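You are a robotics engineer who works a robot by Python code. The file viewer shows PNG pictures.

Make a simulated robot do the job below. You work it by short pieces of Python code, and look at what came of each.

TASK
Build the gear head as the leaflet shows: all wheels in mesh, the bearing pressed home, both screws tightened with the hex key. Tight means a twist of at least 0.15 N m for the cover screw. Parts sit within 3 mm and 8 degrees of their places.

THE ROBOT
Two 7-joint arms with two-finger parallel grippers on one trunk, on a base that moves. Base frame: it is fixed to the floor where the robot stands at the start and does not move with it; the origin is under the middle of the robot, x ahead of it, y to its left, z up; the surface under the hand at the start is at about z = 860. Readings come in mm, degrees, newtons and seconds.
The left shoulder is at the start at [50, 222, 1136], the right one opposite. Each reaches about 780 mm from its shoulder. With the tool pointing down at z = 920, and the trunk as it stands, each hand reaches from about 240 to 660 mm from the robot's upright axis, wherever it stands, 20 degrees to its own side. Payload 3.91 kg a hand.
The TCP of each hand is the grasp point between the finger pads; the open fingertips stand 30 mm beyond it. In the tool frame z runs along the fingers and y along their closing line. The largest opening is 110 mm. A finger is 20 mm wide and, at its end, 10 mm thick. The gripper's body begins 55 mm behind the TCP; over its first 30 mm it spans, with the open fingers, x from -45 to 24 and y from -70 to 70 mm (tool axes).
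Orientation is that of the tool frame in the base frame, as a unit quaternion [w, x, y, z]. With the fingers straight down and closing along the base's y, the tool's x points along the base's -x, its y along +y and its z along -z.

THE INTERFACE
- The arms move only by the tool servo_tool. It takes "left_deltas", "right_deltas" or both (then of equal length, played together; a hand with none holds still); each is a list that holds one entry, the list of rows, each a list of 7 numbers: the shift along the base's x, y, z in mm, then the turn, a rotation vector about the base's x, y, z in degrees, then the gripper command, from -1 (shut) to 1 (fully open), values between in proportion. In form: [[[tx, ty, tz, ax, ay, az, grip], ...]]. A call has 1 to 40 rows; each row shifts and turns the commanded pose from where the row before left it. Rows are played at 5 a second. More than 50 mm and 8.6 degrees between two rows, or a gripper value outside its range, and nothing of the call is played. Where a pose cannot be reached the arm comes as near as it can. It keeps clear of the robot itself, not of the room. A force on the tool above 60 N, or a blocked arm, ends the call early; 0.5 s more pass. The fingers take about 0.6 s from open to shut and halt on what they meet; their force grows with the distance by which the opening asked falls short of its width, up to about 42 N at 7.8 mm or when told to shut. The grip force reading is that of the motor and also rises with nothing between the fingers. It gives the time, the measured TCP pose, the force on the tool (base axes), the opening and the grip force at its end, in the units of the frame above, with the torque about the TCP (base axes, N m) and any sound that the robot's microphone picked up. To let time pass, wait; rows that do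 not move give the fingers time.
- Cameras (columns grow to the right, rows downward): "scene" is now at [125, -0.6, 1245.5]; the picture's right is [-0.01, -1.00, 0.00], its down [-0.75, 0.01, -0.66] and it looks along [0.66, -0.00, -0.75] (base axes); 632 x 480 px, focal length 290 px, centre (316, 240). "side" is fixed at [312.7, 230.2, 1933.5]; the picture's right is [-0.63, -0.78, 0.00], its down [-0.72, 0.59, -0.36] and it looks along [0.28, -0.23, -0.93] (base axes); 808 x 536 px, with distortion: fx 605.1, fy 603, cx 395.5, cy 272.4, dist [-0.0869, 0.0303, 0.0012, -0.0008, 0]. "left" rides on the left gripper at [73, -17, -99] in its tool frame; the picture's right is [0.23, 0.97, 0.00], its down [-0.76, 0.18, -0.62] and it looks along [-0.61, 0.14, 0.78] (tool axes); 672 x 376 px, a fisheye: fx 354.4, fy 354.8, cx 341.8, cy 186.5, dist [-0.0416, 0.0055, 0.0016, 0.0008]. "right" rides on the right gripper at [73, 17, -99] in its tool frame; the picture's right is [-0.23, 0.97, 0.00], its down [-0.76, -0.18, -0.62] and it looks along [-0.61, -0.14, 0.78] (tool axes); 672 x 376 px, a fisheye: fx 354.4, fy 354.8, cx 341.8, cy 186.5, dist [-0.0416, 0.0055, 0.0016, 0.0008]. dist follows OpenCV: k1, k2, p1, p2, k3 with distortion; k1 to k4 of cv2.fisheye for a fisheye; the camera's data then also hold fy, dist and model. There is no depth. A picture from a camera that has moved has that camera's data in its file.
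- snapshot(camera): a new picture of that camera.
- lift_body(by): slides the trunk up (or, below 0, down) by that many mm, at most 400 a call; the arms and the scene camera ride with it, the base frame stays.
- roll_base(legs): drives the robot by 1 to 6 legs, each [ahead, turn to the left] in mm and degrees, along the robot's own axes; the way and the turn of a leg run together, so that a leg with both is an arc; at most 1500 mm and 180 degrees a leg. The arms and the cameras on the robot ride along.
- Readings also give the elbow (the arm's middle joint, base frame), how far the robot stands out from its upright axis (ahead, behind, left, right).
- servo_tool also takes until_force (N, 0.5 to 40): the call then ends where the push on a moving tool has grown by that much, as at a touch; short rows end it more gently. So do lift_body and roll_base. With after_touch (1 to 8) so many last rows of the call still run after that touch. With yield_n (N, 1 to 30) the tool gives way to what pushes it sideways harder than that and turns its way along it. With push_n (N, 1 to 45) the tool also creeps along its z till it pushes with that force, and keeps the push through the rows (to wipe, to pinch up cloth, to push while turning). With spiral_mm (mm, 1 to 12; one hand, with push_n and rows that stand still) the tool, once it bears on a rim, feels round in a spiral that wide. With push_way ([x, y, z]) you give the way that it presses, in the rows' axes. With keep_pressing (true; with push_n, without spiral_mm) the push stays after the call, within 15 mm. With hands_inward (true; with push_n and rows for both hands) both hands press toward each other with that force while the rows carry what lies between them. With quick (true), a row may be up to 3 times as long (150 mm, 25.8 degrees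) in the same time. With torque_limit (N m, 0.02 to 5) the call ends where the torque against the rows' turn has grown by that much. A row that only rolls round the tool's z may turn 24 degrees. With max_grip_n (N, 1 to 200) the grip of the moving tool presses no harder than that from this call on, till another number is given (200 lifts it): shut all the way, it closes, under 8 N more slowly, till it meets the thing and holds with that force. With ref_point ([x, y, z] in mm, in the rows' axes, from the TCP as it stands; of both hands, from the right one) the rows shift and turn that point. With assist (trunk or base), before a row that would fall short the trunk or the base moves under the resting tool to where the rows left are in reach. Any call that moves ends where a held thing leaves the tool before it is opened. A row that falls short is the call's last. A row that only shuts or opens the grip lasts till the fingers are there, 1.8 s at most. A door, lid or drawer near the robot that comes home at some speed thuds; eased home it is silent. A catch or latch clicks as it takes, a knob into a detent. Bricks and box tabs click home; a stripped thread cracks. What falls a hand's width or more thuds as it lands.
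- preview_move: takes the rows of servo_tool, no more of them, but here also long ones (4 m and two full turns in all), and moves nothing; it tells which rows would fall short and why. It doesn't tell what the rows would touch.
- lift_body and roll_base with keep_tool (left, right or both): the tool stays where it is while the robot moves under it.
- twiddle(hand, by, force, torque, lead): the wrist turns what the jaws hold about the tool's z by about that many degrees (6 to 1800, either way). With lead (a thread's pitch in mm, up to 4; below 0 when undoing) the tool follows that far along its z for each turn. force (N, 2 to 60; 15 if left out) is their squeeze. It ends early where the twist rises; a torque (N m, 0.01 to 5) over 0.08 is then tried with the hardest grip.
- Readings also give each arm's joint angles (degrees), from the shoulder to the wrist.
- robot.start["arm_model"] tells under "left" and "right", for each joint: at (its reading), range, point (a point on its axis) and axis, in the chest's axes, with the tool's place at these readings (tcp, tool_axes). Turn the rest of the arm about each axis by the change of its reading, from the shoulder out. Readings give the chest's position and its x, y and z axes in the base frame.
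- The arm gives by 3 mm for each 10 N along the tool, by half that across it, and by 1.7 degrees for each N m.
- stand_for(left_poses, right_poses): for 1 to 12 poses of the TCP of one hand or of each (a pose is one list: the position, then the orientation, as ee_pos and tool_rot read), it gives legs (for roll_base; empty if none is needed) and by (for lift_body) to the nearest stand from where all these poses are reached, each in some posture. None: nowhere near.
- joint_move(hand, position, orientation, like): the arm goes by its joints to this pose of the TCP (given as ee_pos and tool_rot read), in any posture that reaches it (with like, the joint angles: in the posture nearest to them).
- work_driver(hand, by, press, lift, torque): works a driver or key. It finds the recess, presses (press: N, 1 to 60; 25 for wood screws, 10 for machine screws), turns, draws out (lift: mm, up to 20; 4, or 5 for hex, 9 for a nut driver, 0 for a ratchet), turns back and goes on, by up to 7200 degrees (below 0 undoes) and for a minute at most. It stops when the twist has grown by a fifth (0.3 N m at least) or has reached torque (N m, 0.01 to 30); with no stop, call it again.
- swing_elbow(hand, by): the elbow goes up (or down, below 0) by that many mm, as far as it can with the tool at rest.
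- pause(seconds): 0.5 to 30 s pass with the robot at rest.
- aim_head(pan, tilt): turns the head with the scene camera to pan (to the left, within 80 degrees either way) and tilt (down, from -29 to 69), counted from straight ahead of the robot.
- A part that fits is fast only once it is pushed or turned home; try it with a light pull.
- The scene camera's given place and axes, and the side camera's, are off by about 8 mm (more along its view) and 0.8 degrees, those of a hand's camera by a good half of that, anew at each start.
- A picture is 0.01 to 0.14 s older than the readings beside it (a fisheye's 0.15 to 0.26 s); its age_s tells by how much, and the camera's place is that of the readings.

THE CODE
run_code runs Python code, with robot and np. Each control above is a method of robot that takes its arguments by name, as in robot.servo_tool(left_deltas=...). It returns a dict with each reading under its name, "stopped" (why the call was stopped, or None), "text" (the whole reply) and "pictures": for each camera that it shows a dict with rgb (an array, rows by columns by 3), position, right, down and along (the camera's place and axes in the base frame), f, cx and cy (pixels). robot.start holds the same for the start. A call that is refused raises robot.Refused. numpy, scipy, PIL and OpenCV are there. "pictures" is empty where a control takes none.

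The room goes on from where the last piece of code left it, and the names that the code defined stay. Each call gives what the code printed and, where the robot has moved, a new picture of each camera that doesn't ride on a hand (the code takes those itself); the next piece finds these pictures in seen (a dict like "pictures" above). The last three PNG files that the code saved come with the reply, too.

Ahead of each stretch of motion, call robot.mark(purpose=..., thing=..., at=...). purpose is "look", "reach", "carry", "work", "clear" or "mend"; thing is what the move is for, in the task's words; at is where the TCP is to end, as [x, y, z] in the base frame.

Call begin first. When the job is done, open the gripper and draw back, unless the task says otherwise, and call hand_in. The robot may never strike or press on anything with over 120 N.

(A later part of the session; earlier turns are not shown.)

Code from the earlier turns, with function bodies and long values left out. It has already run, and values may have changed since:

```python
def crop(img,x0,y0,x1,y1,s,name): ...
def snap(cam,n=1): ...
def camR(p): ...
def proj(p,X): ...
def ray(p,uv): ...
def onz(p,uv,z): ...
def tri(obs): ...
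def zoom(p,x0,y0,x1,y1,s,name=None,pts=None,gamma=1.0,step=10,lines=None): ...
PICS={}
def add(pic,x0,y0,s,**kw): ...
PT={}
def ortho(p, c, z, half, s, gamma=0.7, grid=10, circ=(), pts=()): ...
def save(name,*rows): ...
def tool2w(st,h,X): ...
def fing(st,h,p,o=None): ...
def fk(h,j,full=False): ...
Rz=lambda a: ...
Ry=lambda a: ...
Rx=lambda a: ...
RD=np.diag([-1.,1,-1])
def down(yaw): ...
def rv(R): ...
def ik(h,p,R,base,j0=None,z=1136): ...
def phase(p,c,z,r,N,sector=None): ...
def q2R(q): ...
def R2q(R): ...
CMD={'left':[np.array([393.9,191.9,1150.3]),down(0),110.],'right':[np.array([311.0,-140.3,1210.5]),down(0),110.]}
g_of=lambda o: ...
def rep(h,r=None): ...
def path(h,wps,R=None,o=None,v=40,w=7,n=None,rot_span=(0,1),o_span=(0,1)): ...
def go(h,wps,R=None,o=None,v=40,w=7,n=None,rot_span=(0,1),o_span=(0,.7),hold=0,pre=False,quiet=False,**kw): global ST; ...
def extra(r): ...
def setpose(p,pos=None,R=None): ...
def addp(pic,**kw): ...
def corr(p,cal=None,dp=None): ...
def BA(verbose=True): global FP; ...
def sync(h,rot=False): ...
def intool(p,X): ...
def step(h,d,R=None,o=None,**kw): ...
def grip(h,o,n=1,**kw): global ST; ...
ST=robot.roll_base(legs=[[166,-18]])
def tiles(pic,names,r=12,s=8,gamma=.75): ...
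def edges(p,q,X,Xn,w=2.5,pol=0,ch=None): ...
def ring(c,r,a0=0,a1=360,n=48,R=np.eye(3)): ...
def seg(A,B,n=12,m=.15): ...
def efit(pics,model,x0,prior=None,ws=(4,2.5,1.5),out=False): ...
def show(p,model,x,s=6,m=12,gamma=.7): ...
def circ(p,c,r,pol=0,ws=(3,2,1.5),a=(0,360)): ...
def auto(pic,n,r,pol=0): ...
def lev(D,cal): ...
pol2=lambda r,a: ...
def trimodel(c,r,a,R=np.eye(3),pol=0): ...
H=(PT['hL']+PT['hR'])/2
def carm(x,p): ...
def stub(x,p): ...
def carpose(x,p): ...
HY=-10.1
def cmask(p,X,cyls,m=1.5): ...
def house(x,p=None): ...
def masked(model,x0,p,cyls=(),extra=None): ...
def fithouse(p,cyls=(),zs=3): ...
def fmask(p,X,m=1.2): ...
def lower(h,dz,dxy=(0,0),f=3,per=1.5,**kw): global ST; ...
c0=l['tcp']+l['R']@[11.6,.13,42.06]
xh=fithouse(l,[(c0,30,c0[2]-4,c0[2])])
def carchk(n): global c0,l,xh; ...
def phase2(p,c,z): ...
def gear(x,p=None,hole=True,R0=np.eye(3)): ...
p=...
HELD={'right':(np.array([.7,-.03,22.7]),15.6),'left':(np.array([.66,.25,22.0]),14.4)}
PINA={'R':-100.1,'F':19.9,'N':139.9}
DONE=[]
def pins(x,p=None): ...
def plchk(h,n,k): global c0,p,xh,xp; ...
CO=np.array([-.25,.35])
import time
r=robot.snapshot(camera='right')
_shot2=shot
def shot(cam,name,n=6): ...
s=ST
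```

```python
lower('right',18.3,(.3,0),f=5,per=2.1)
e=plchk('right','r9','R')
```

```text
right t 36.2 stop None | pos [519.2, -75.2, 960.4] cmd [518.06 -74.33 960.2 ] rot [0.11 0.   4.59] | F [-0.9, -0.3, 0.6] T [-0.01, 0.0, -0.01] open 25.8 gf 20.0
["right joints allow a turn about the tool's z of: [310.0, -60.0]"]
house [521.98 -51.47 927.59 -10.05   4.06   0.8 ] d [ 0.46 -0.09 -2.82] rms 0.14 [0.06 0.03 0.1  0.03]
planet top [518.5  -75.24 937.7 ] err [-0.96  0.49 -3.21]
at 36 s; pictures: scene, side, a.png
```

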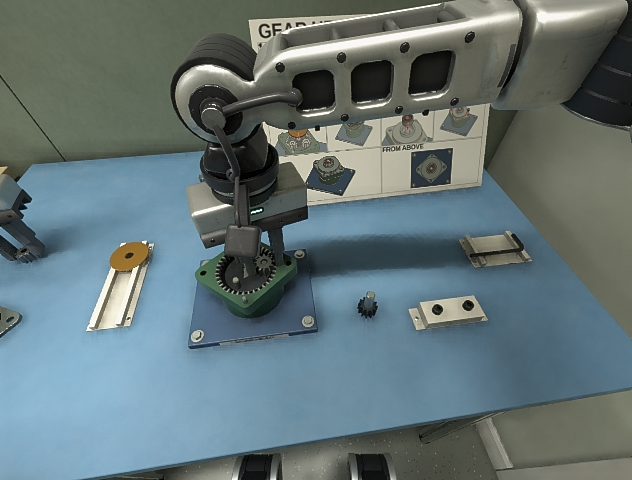

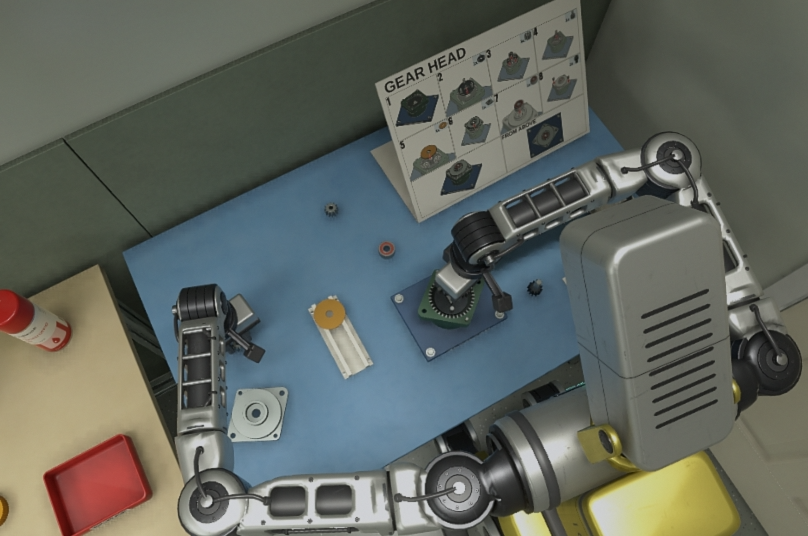

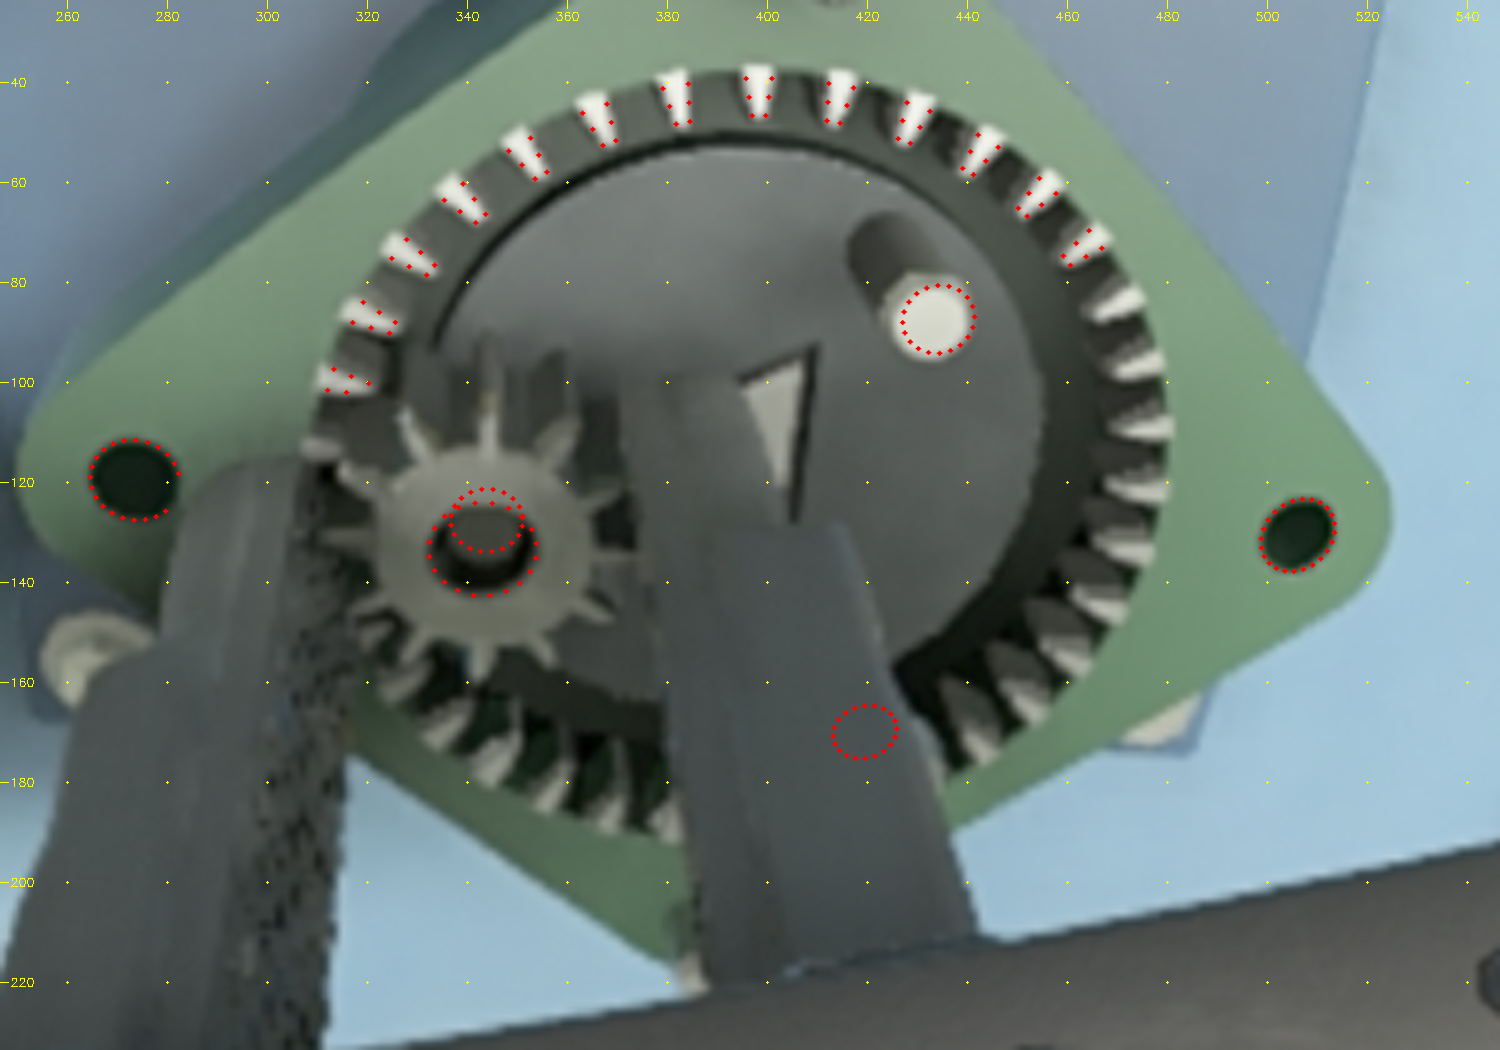

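```python
shot=_shot2
robot.mark(purpose='clear',thing='planet wheel',at=[450,-275,1000])
grip('right',34,1)
CMD['right'][0]=np.array([518.2,-74.7,960.3])
go('right',[[518.2,-74.7,1010],[450,-275,1000]],down(5),34,v=40)
DONE=['R']
robot.mark(purpose='carry',thing='planet wheel',at=[503.4,-36.1,960])
CMD['left'][0]=np.array([709.0,288.6,898.8])
t=H+[CO[0],CO[1],0]+pol2(24,PINA['N']); Rn=down(-24.5); t=t-Rn@[.66,.25,0]; print(t)
W=[[709,288.6,1000],[t[0],t[1],1012],[t[0],t[1],980]]
go('left',W,Rn,pre=True)
go('left',W,Rn,v=40,hold=3)
e=plchk('left','l12','N')
```

```text
right t 36.7 stop None | pos [519.4, -75.3, 960.4] cmd [518.06 -74.33 960.2 ] rot [-0.11  0.    4.36] | F [-0.4, -1.1, 2.5] T [-0.1, 0.0, 0.0] open 34.0 gf 0.0
['left_mean force: [-0.07, -0.06, 0.41]', 'right_mean force: [0.1, 0.07, 1.93]', "right joints allow a turn about the tool's z of: [310.0, -60.0]"]
right t 39.1 stop None | pos [449.3, -276.2, 1001.2] cmd [ 450. -275. 1000.] rot [ 0.   -0.34  5.04] | F [-0.2, -0.2, 0.9] T [0.02, -0.01, -0.02] open 34.0 gf 0.0
[503.41 -36.07 930.41]
19 every row is in reach
left t 43.6 stop None | pos [502.9, -37.9, 978.1] cmd [503.41 -36.07 980.  ] rot [  0.35   0.12 -24.71] | F [-0.5, -0.3, -0.7] T [0.02, 0.0, -0.01] open 25.9 gf 21.2
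house [521.61 -51.67 930.1  -10.16   4.06   0.8 ] d [ 0.09 -0.29 -0.31] rms 0.19 [0.08 0.04 0.11 0.04]
planet top [502.39 -37.26 956.1 ] err [  0.63   1.42 -19.11]
at 44 s; pictures: scene, side, a.png
```

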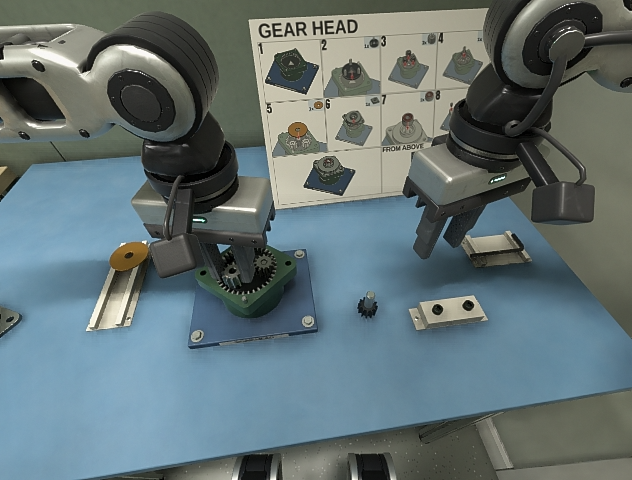

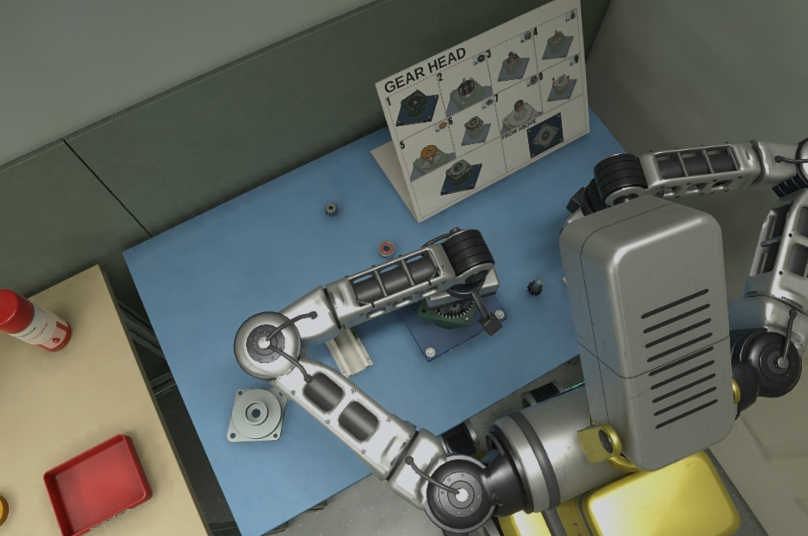

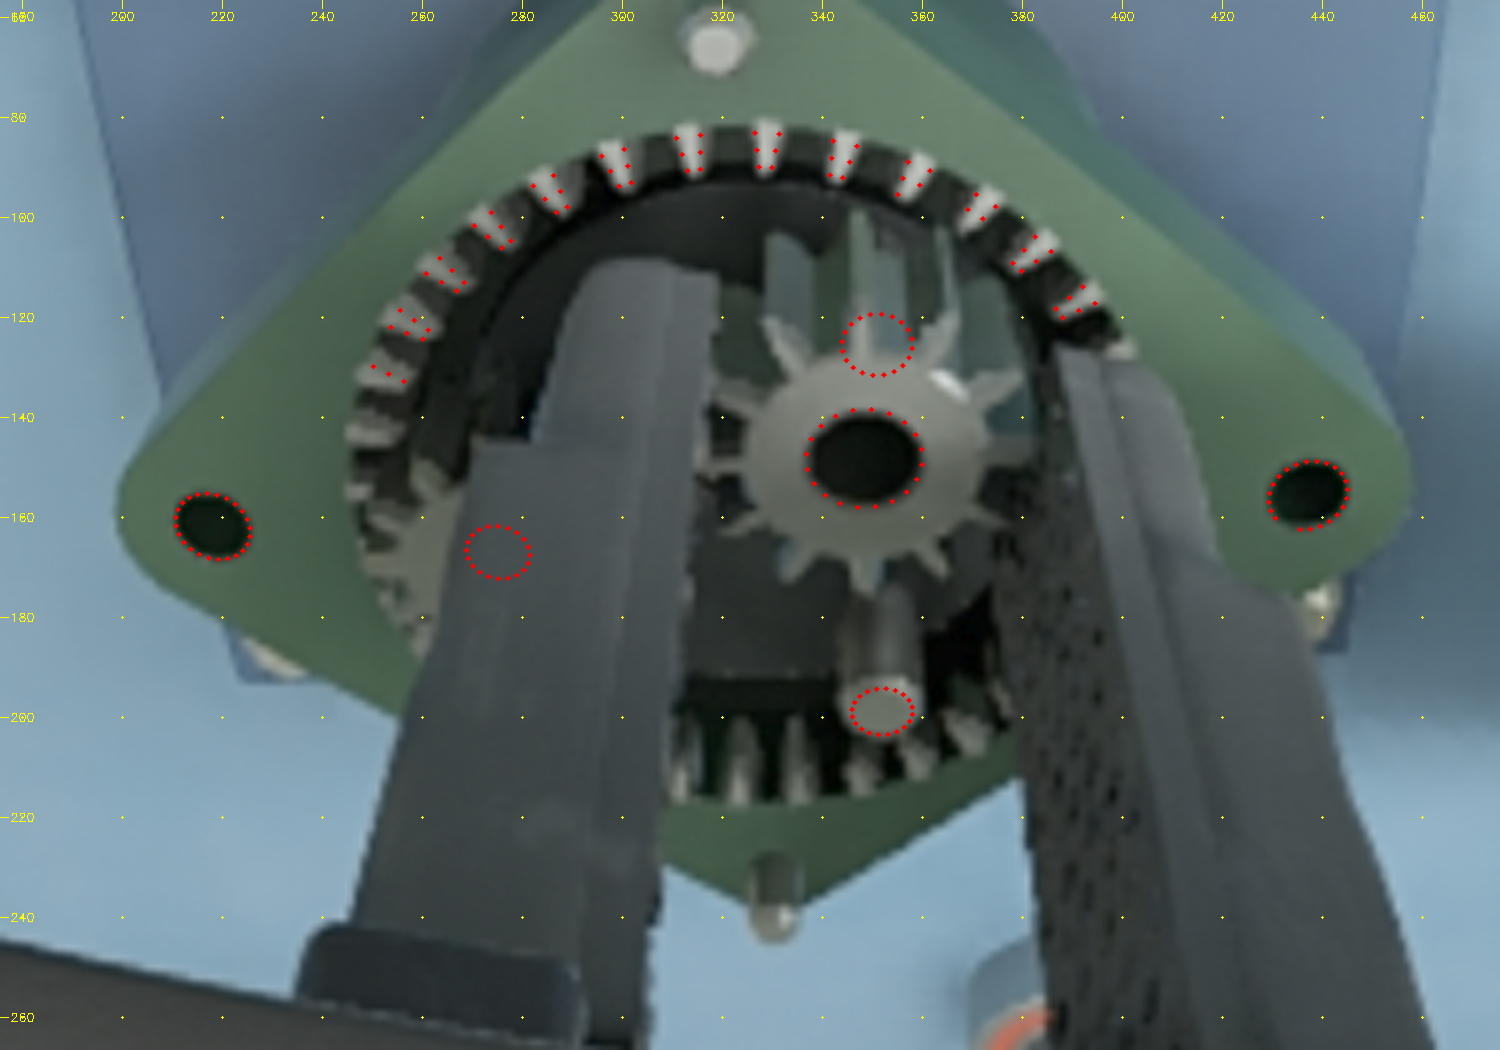

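```python
def insert(h,dz,dxy,f=5,per=2.1,hold=2,**kw):
    global ST
    n=int(np.ceil((dz-.4)/per)); g=g_of(CMD[h][2])
    rows=[[float(dxy[0]),float(dxy[1]),0,0,0,0,g],[0,0,-.4,0,0,0,g]]+[[0,0,-(dz-.4)/n,0,0,0,g]]*n+[[0,0,0,0,0,0,g]]*hold
    ST=robot.servo_tool(**{h+'_deltas':[rows]},until_force=f,**kw)
    CMD[h][0]=CMD[h][0]+[dxy[0],dxy[1],-dz]
    if ST['stopped']: CMD[h][0][2]=ST[h+'_ee_pos'][2]
    rep(h); print(extra(ST))
def truth(h,p,xh): CMD[h][0]=p['tcp']-(xh[:3]-H)
truth('left',p,xh)
insert('left',17.5,e[:2])
e=plchk('left','l13','N')
```

```text
left t 46.4 stop None | pos [504.5, -36.2, 963.2] cmd [503.44 -36.19 960.91] rot [  0.23   0.12 -24.71] | F [-0.5, -0.7, -0.1] T [-0.03, 0.02, 0.02] open 25.9 gf 20.2
['left_mean force: [-0.14, -1.35, -0.39]', 'right_mean force: [0.02, 0.19, -0.38]', "left joints allow a turn about the tool's z of: [250.0, -90.0]"]
house [521.72 -51.89 931.64 -10.25   4.1    0.78] d [ 0.2  -0.51  1.22] rms 0.20 [0.1  0.06 0.12 0.05]
planet top [503.98 -35.6  941.2 ] err [-0.83 -0.43 -2.67]
at 46 s; pictures: scene, side, a.png
```

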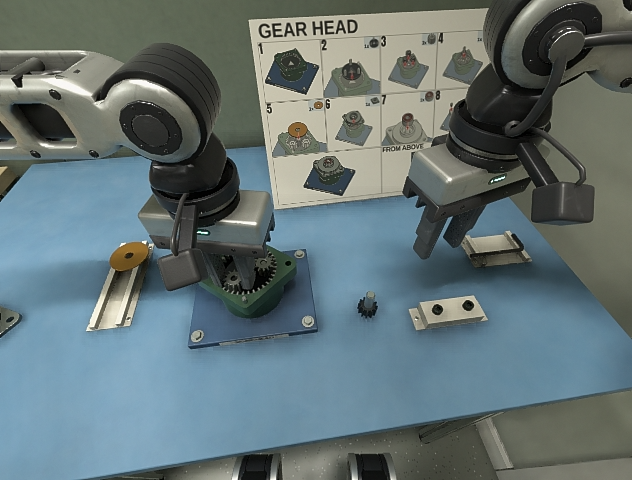

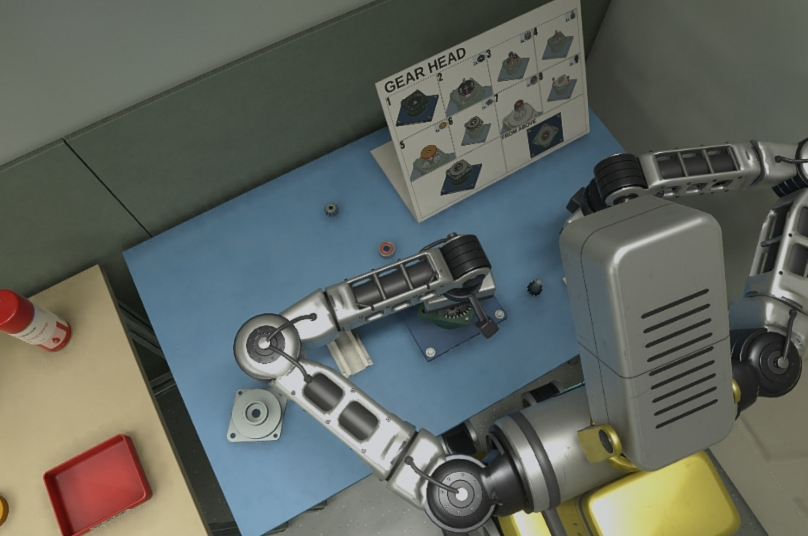

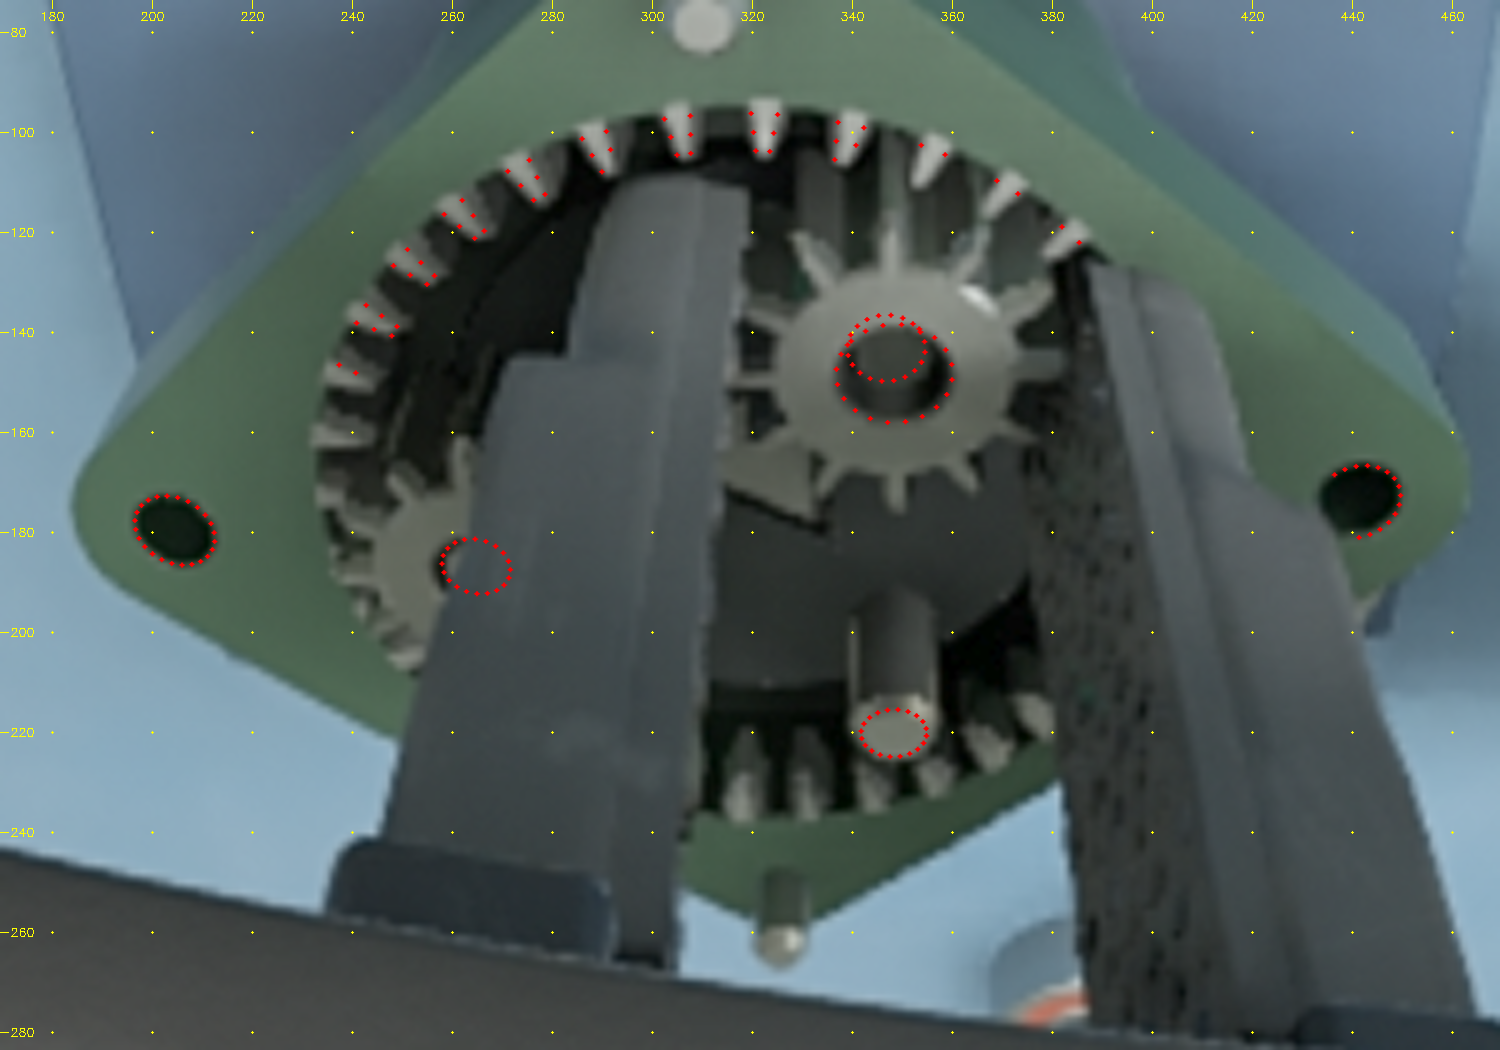

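```python
robot.mark(purpose='clear',thing='planet wheel',at=[503.5,-36,1005])
grip('left',33,1); DONE=['R','N']
robot.mark(purpose='reach',thing='planet wheel',at=[818.3,-3.9,899])
W=[[503.5,-36.2,1010],[818.3,-3.9,985],[818.3,-3.9,918]]
go('left',W[:2]+[[818.3,-3.9,897]],down(-16.5),42,pre=True)
go('left',W,down(-16.5),42,v=42,rot_span=(.2,.9),o_span=(.3,.7),hold=3)
def fitgear(p,c,a,name):
    x=efit(p,gear,[*c,a,9.65,.85,4.5],prior=[3,3,.001,5,.2,.1,.2],ws=(4,2.5,1.5,1.2)); print(x,efit.rms,intool(p,x[:3]))
    L=np.vstack([proj(corr(p),c[0]) for c in gear(x)]); zoom(p,*(L.min(0)-26),*(L.max(0)+26),7,name,pts=L,gamma=.7); return x
l=shot('left','l14'); x=fitgear(l,PT['pF'],-1.5,'a.png')
sc=shot('scene','scene4'); save('b.png',[ortho(sc,H,937.3,44,7)])
```

```text
left t 47.0 stop None | pos [504.8, -35.7, 963.3] cmd [503.44 -36.19 960.91] rot [  0.23   0.   -24.71] | F [-0.1, 1.1, 0.1] T [0.02, 0.01, 0.0] open 32.6 gf 0.1
['left_mean force: [0.06, -0.24, -0.42]', 'right_mean force: [0.15, -0.27, -0.01]', "left joints allow a turn about the tool's z of: [250.0, -90.0]"]
16 every row is in reach
left t 50.7 stop None | pos [818.4, -2.7, 919.2] cmd [818.3  -3.9 918. ] rot [  0.46  -0.23 -17.02] | F [-0.5, -0.5, 0.6] T [-0.01, 0.01, -0.03] open 40.7 gf 0.0
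[819.59  -3.92 877.06  -0.71   9.68   0.98   4.34] 0.1439382097969635 [-1.38 -1.18 42.14]
at 51 s; pictures: scene, side, a.png, b.png
```

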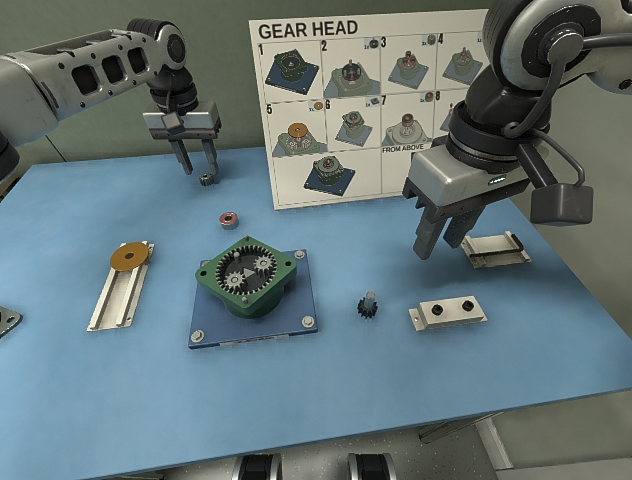

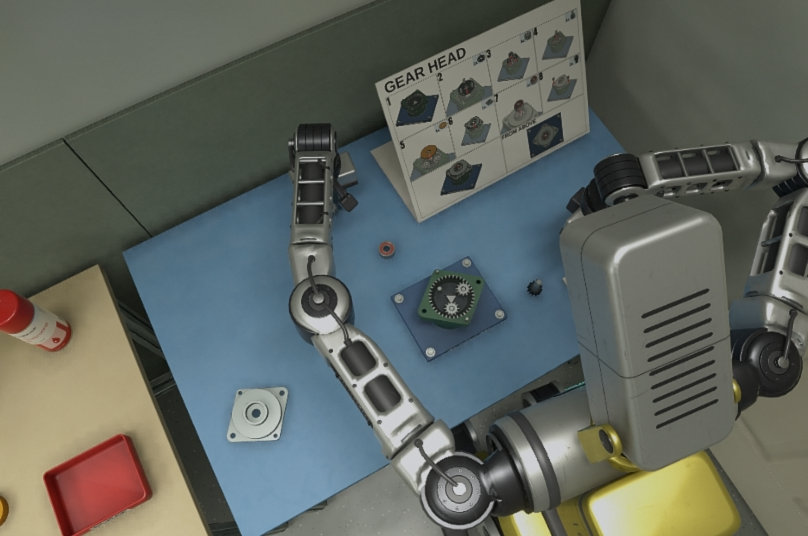

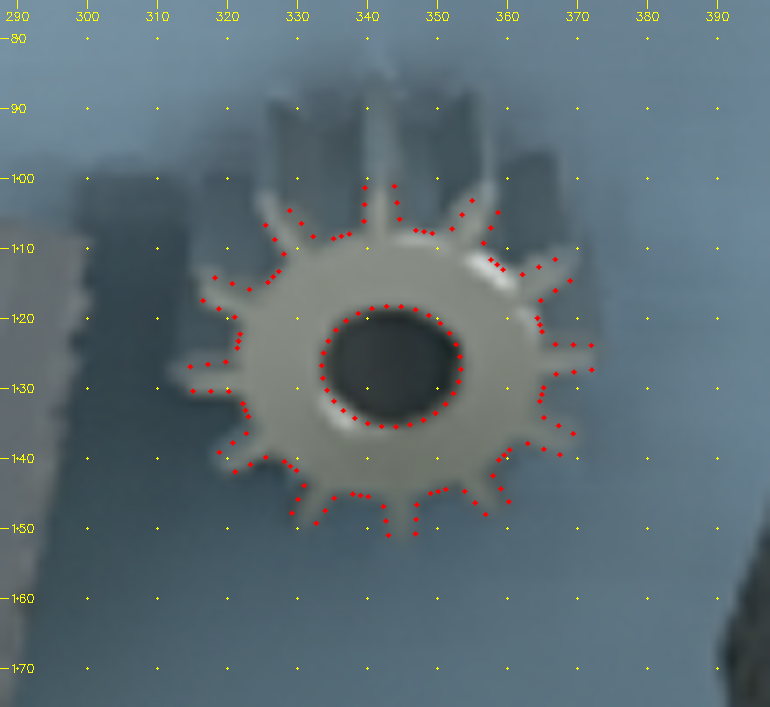

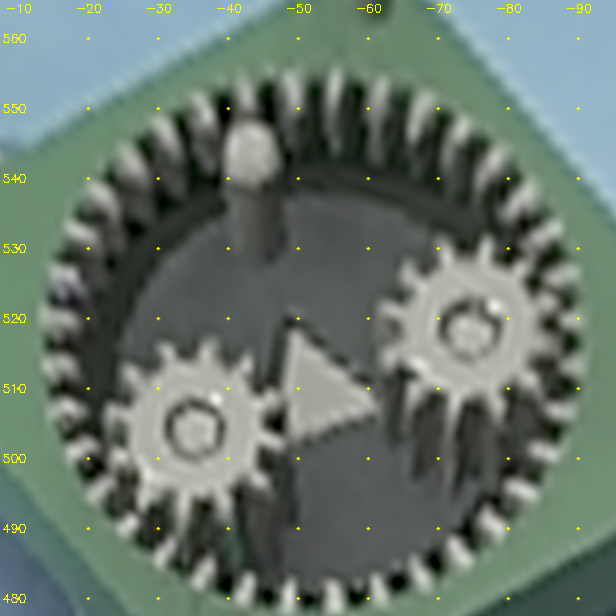

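```python
d=x[:3]-l['tcp']
step('left',[d[0]-.4,d[1],-20],down(-15.2),v=12,hold=1)
grip('left',0,2,max_grip_n=22)
l=shot('left','l15'); x=fitgear(l,[*l['tcp'][:2],877.05],-.7,'b.png')
it=intool(l,x[:3]); yaw=rv(l['R']@RD.T)[2]; HELD['left']=(it,x[3]-yaw); print(HELD['left'])
assert 25<ST['left_opening']<27.5 and np.abs(it[:2]).max()<2.5
robot.mark(purpose='carry',thing='planet wheel',at=[544.3,-43,960])
CO=np.array([.1,.35])
Rn=down(19.9-HELD['left'][1]); t=H+[CO[0],CO[1],0]+pol2(24,PINA['F'])-Rn@[it[0],it[1],0]; print(t)
W=[[819,-4.5,1000],[t[0],t[1],1012],[t[0],t[1],980.5]]
go('left',W,Rn,v=40,hold=3)
e=plchk('left','l16','F')
```

```text
left t 51.8 stop None | pos [820.4, -5.4, 899.1] cmd [819.09  -5.12 898.  ] rot [  0.23  -0.23 -15.63] | F [-0.4, -0.5, 0.0] T [0.0, 0.0, 0.0] open 40.7 gf 0.1
left t 53.1 stop None | pos [820.6, -4.6, 900.0] cmd [819.09  -5.12 898.  ] rot [  0.23  -0.23 -15.63] | F [1.6, 0.8, 0.5] T [-0.01, -0.05, 0.0] open 25.8 gf 20.7
['left_mean force: [0.0, 0.0, 0.18]', 'right_mean force: [-0.08, 0.01, -0.04]', "left joints allow a turn about the tool's z of: [190.0, -150.0]"]
[820.51  -4.05 877.05  -0.88   9.72   0.95   4.36] 0.19206831166802069 [ 0.32  0.41 22.95]
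(array([ 0.32,  0.41, 22.95]), np.float64(14.749939645854981))
[544.54 -43.24 930.41]
left t 56.9 stop None | pos [546.9, -42.0, 981.9] cmd [544.54 -43.24 980.5 ] rot [ 0.46 -0.34  4.7 ] | F [0.0, -0.6, -1.3] T [0.04, -0.01, -0.03] open 25.8 gf 20.9
house [521.54 -51.17 930.15 -10.21   4.13   0.82] d [ 0.02  0.21 -0.27] rms 0.11 [0.05 0.04 0.1  0.04]
planet top [546.68 -41.43 958.95] err [ -2.46  -1.27 -21.9 ]
at 57 s; pictures: scene, side, b.png, a.png
```

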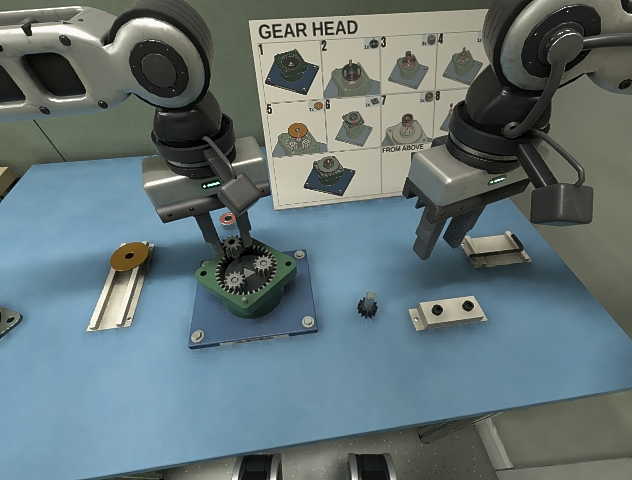

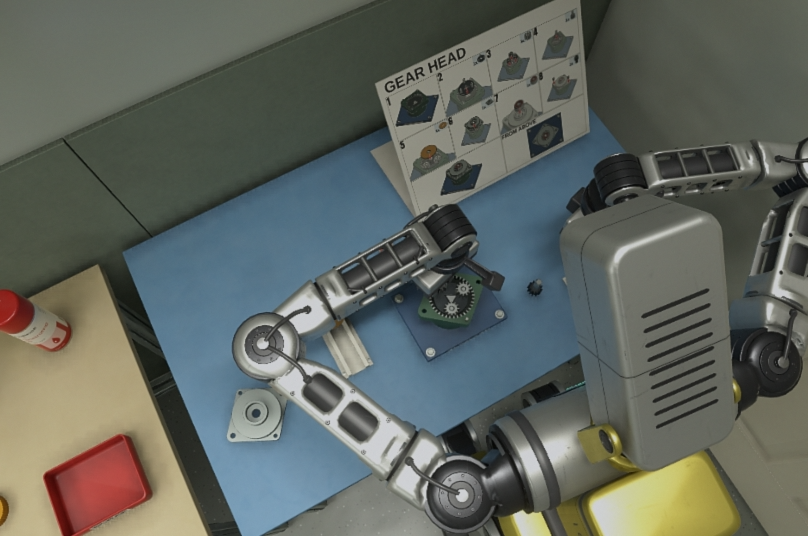

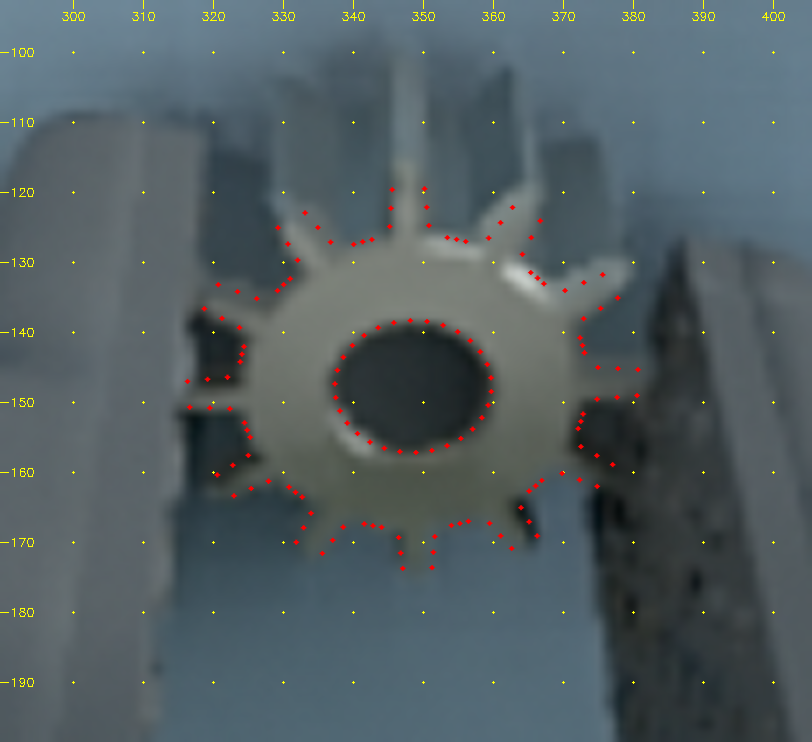

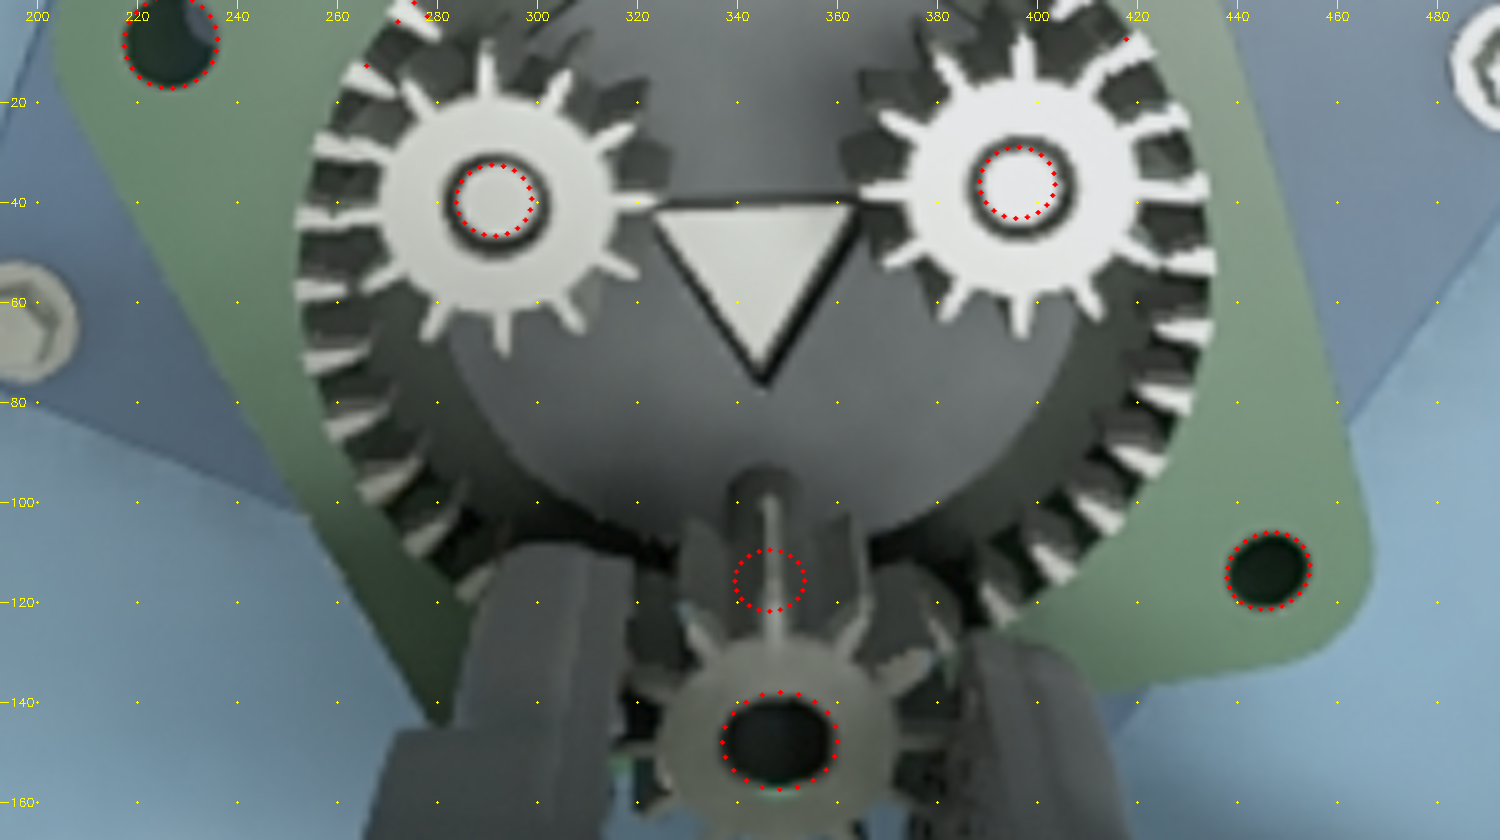

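```python
CO=np.array([.2,.55])
truth('left',p,xh)
step('left',[-2.3,-1.1,-2.8],n=2,hold=2)
e=plchk('left','l17','F')
assert np.abs(e[:2]).max()<1.6
truth('left',p,xh)
insert('left',CMD['left'][0][2]-30-H[2]-.3,e[:2]*.9)
e=plchk('left','l18','F')
```

```text
left t 57.8 stop None | pos [544.2, -44.0, 978.5] cmd [544.58 -43.31 979.37] rot [ 0.46 -0.34  4.7 ] | F [0.3, -0.5, -0.3] T [0.04, -0.02, 0.01] open 25.8 gf 20.9
house [521.96 -52.18 930.25 -10.26   4.16   0.83] d [ 0.44 -0.8  -0.16] rms 0.13 [0.04 0.03 0.09 0.04]
planet top [543.98 -43.43 955.55] err [  0.77  -0.09 -18.4 ]
left t 60.6 stop None | pos [545.6, -43.8, 960.5] cmd [544.45 -43.28 960.71] rot [ 0.46 -0.34  4.7 ] | F [0.5, -0.3, -0.7] T [-0.02, 0.0, -0.01] open 25.8 gf 20.9
['left_mean force: [-0.4, 0.05, -0.27]', 'right_mean force: [0.58, 0.46, -0.04]', "left joints allow a turn about the tool's z of: [270.0, -70.0]"]
house [522.29 -51.63 928.88 -10.21   4.16   0.75] d [ 0.77 -0.25 -1.53] rms 0.12 [0.04 0.03 0.08 0.03]
planet top [545.38 -43.23 937.55] err [-0.31  0.27 -1.77]
at 61 s; pictures: scene, side, a.png
```

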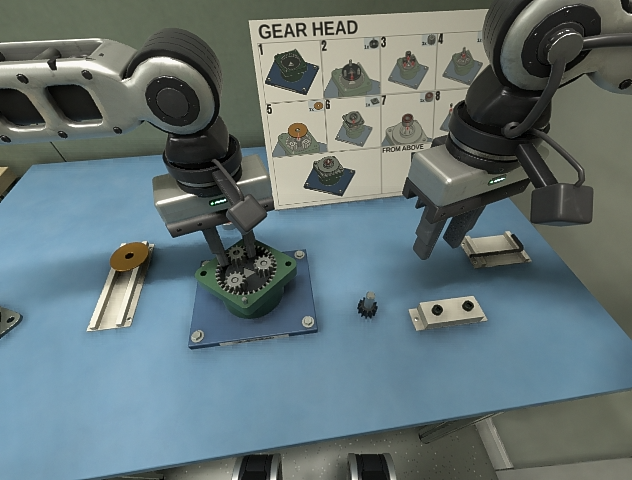

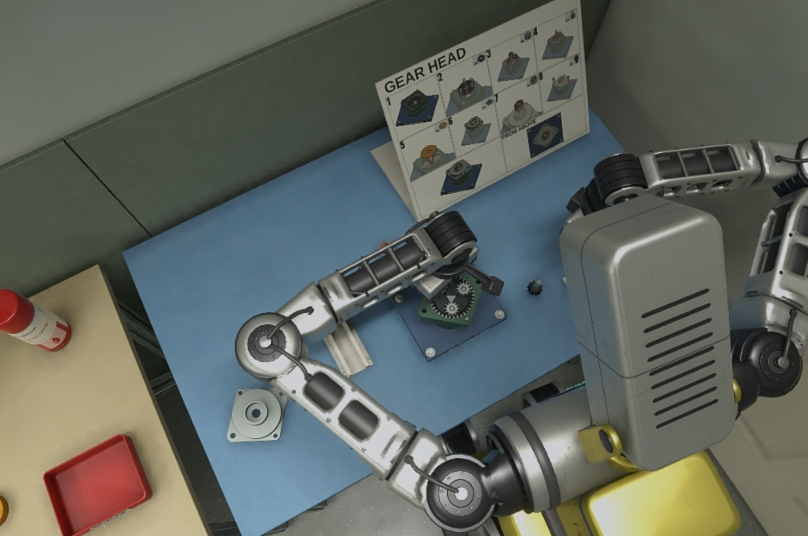

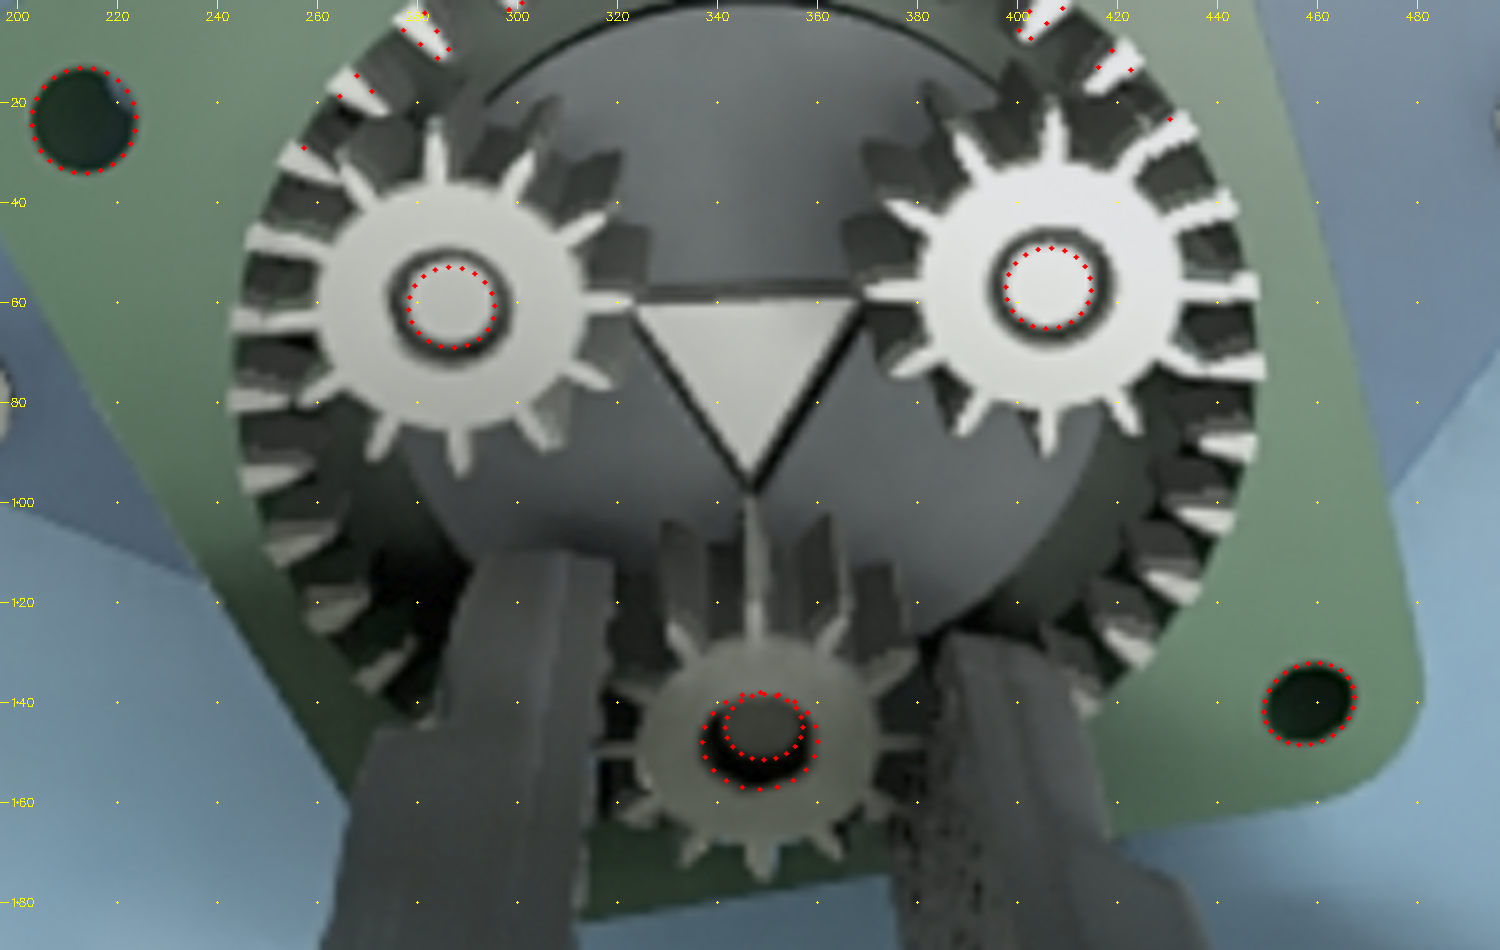

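```python
robot.mark(purpose='clear',thing='planet wheel',at=[544.5,-43,1000])
grip('left',33,1); DONE=['R','N','F']
robot.mark(purpose='reach',thing='washer',at=[647.4,127.2,899])
go('left',[[544.5,-43.2,1005],[647.4,127.2,985],[647.4,127.2,918]],down(-10),72,v=42,rot_span=(.2,.9),o_span=(.25,.7),hold=0)
robot.mark(purpose='reach',thing='sun wheel',at=[448,-199.3,918])
go('right',[[448,-199.3,990],[448,-199.3,940]],down(5),30,v=36,hold=3)
l=shot('left','l19'); r=shot('right','r10'); sc=shot('scene','scene5'); si=shot('side','side5')
zoom(r,280,60,400,170,9,'a.png',gamma=.5)
zoom(l,240,30,460,210,5,'b.png',gamma=.8)
save('c.png',[ortho(sc,H,937.3,44,7),ortho(si,H,937.3,44,7)],[ortho(r,PT['sun'],877,22,14,gamma=.5,circ=[(*PT['sun'][:2],13.5)]),ortho(r,PT['sun'],903.4,22,14,circ=[(*PT['sun'][:2],5.5)])])
```

```text
left t 61.2 stop None | pos [545.6, -43.7, 960.5] cmd [544.45 -43.28 960.71] rot [ 0.46 -0.34  4.7 ] | F [0.3, -0.2, 0.9] T [0.02, -0.01, 0.02] open 32.9 gf 0.1
['left_mean force: [0.15, 0.03, -0.49]', 'right_mean force: [0.11, 0.33, 0.15]', "left joints allow a turn about the tool's z of: [270.0, -70.0]"]
left t 63.7 stop None | pos [649.9, 129.4, 918.1] cmd [647.4 127.2 918. ] rot [  0.34   0.23 -10.1 ] | F [0.6, 0.0, -0.3] T [0.01, -0.01, -0.03] open 71.7 gf 0.1
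right t 65.4 stop None | pos [447.7, -199.9, 940.4] cmd [ 448.  -199.3  940. ] rot [ 0.   -0.23  4.93] | F [-0.3, -0.9, 0.8] T [-0.03, -0.02, 0.0] open 30.5 gf 0.1
at 65 s; pictures: scene, side, a.png, b.png, c.png
```

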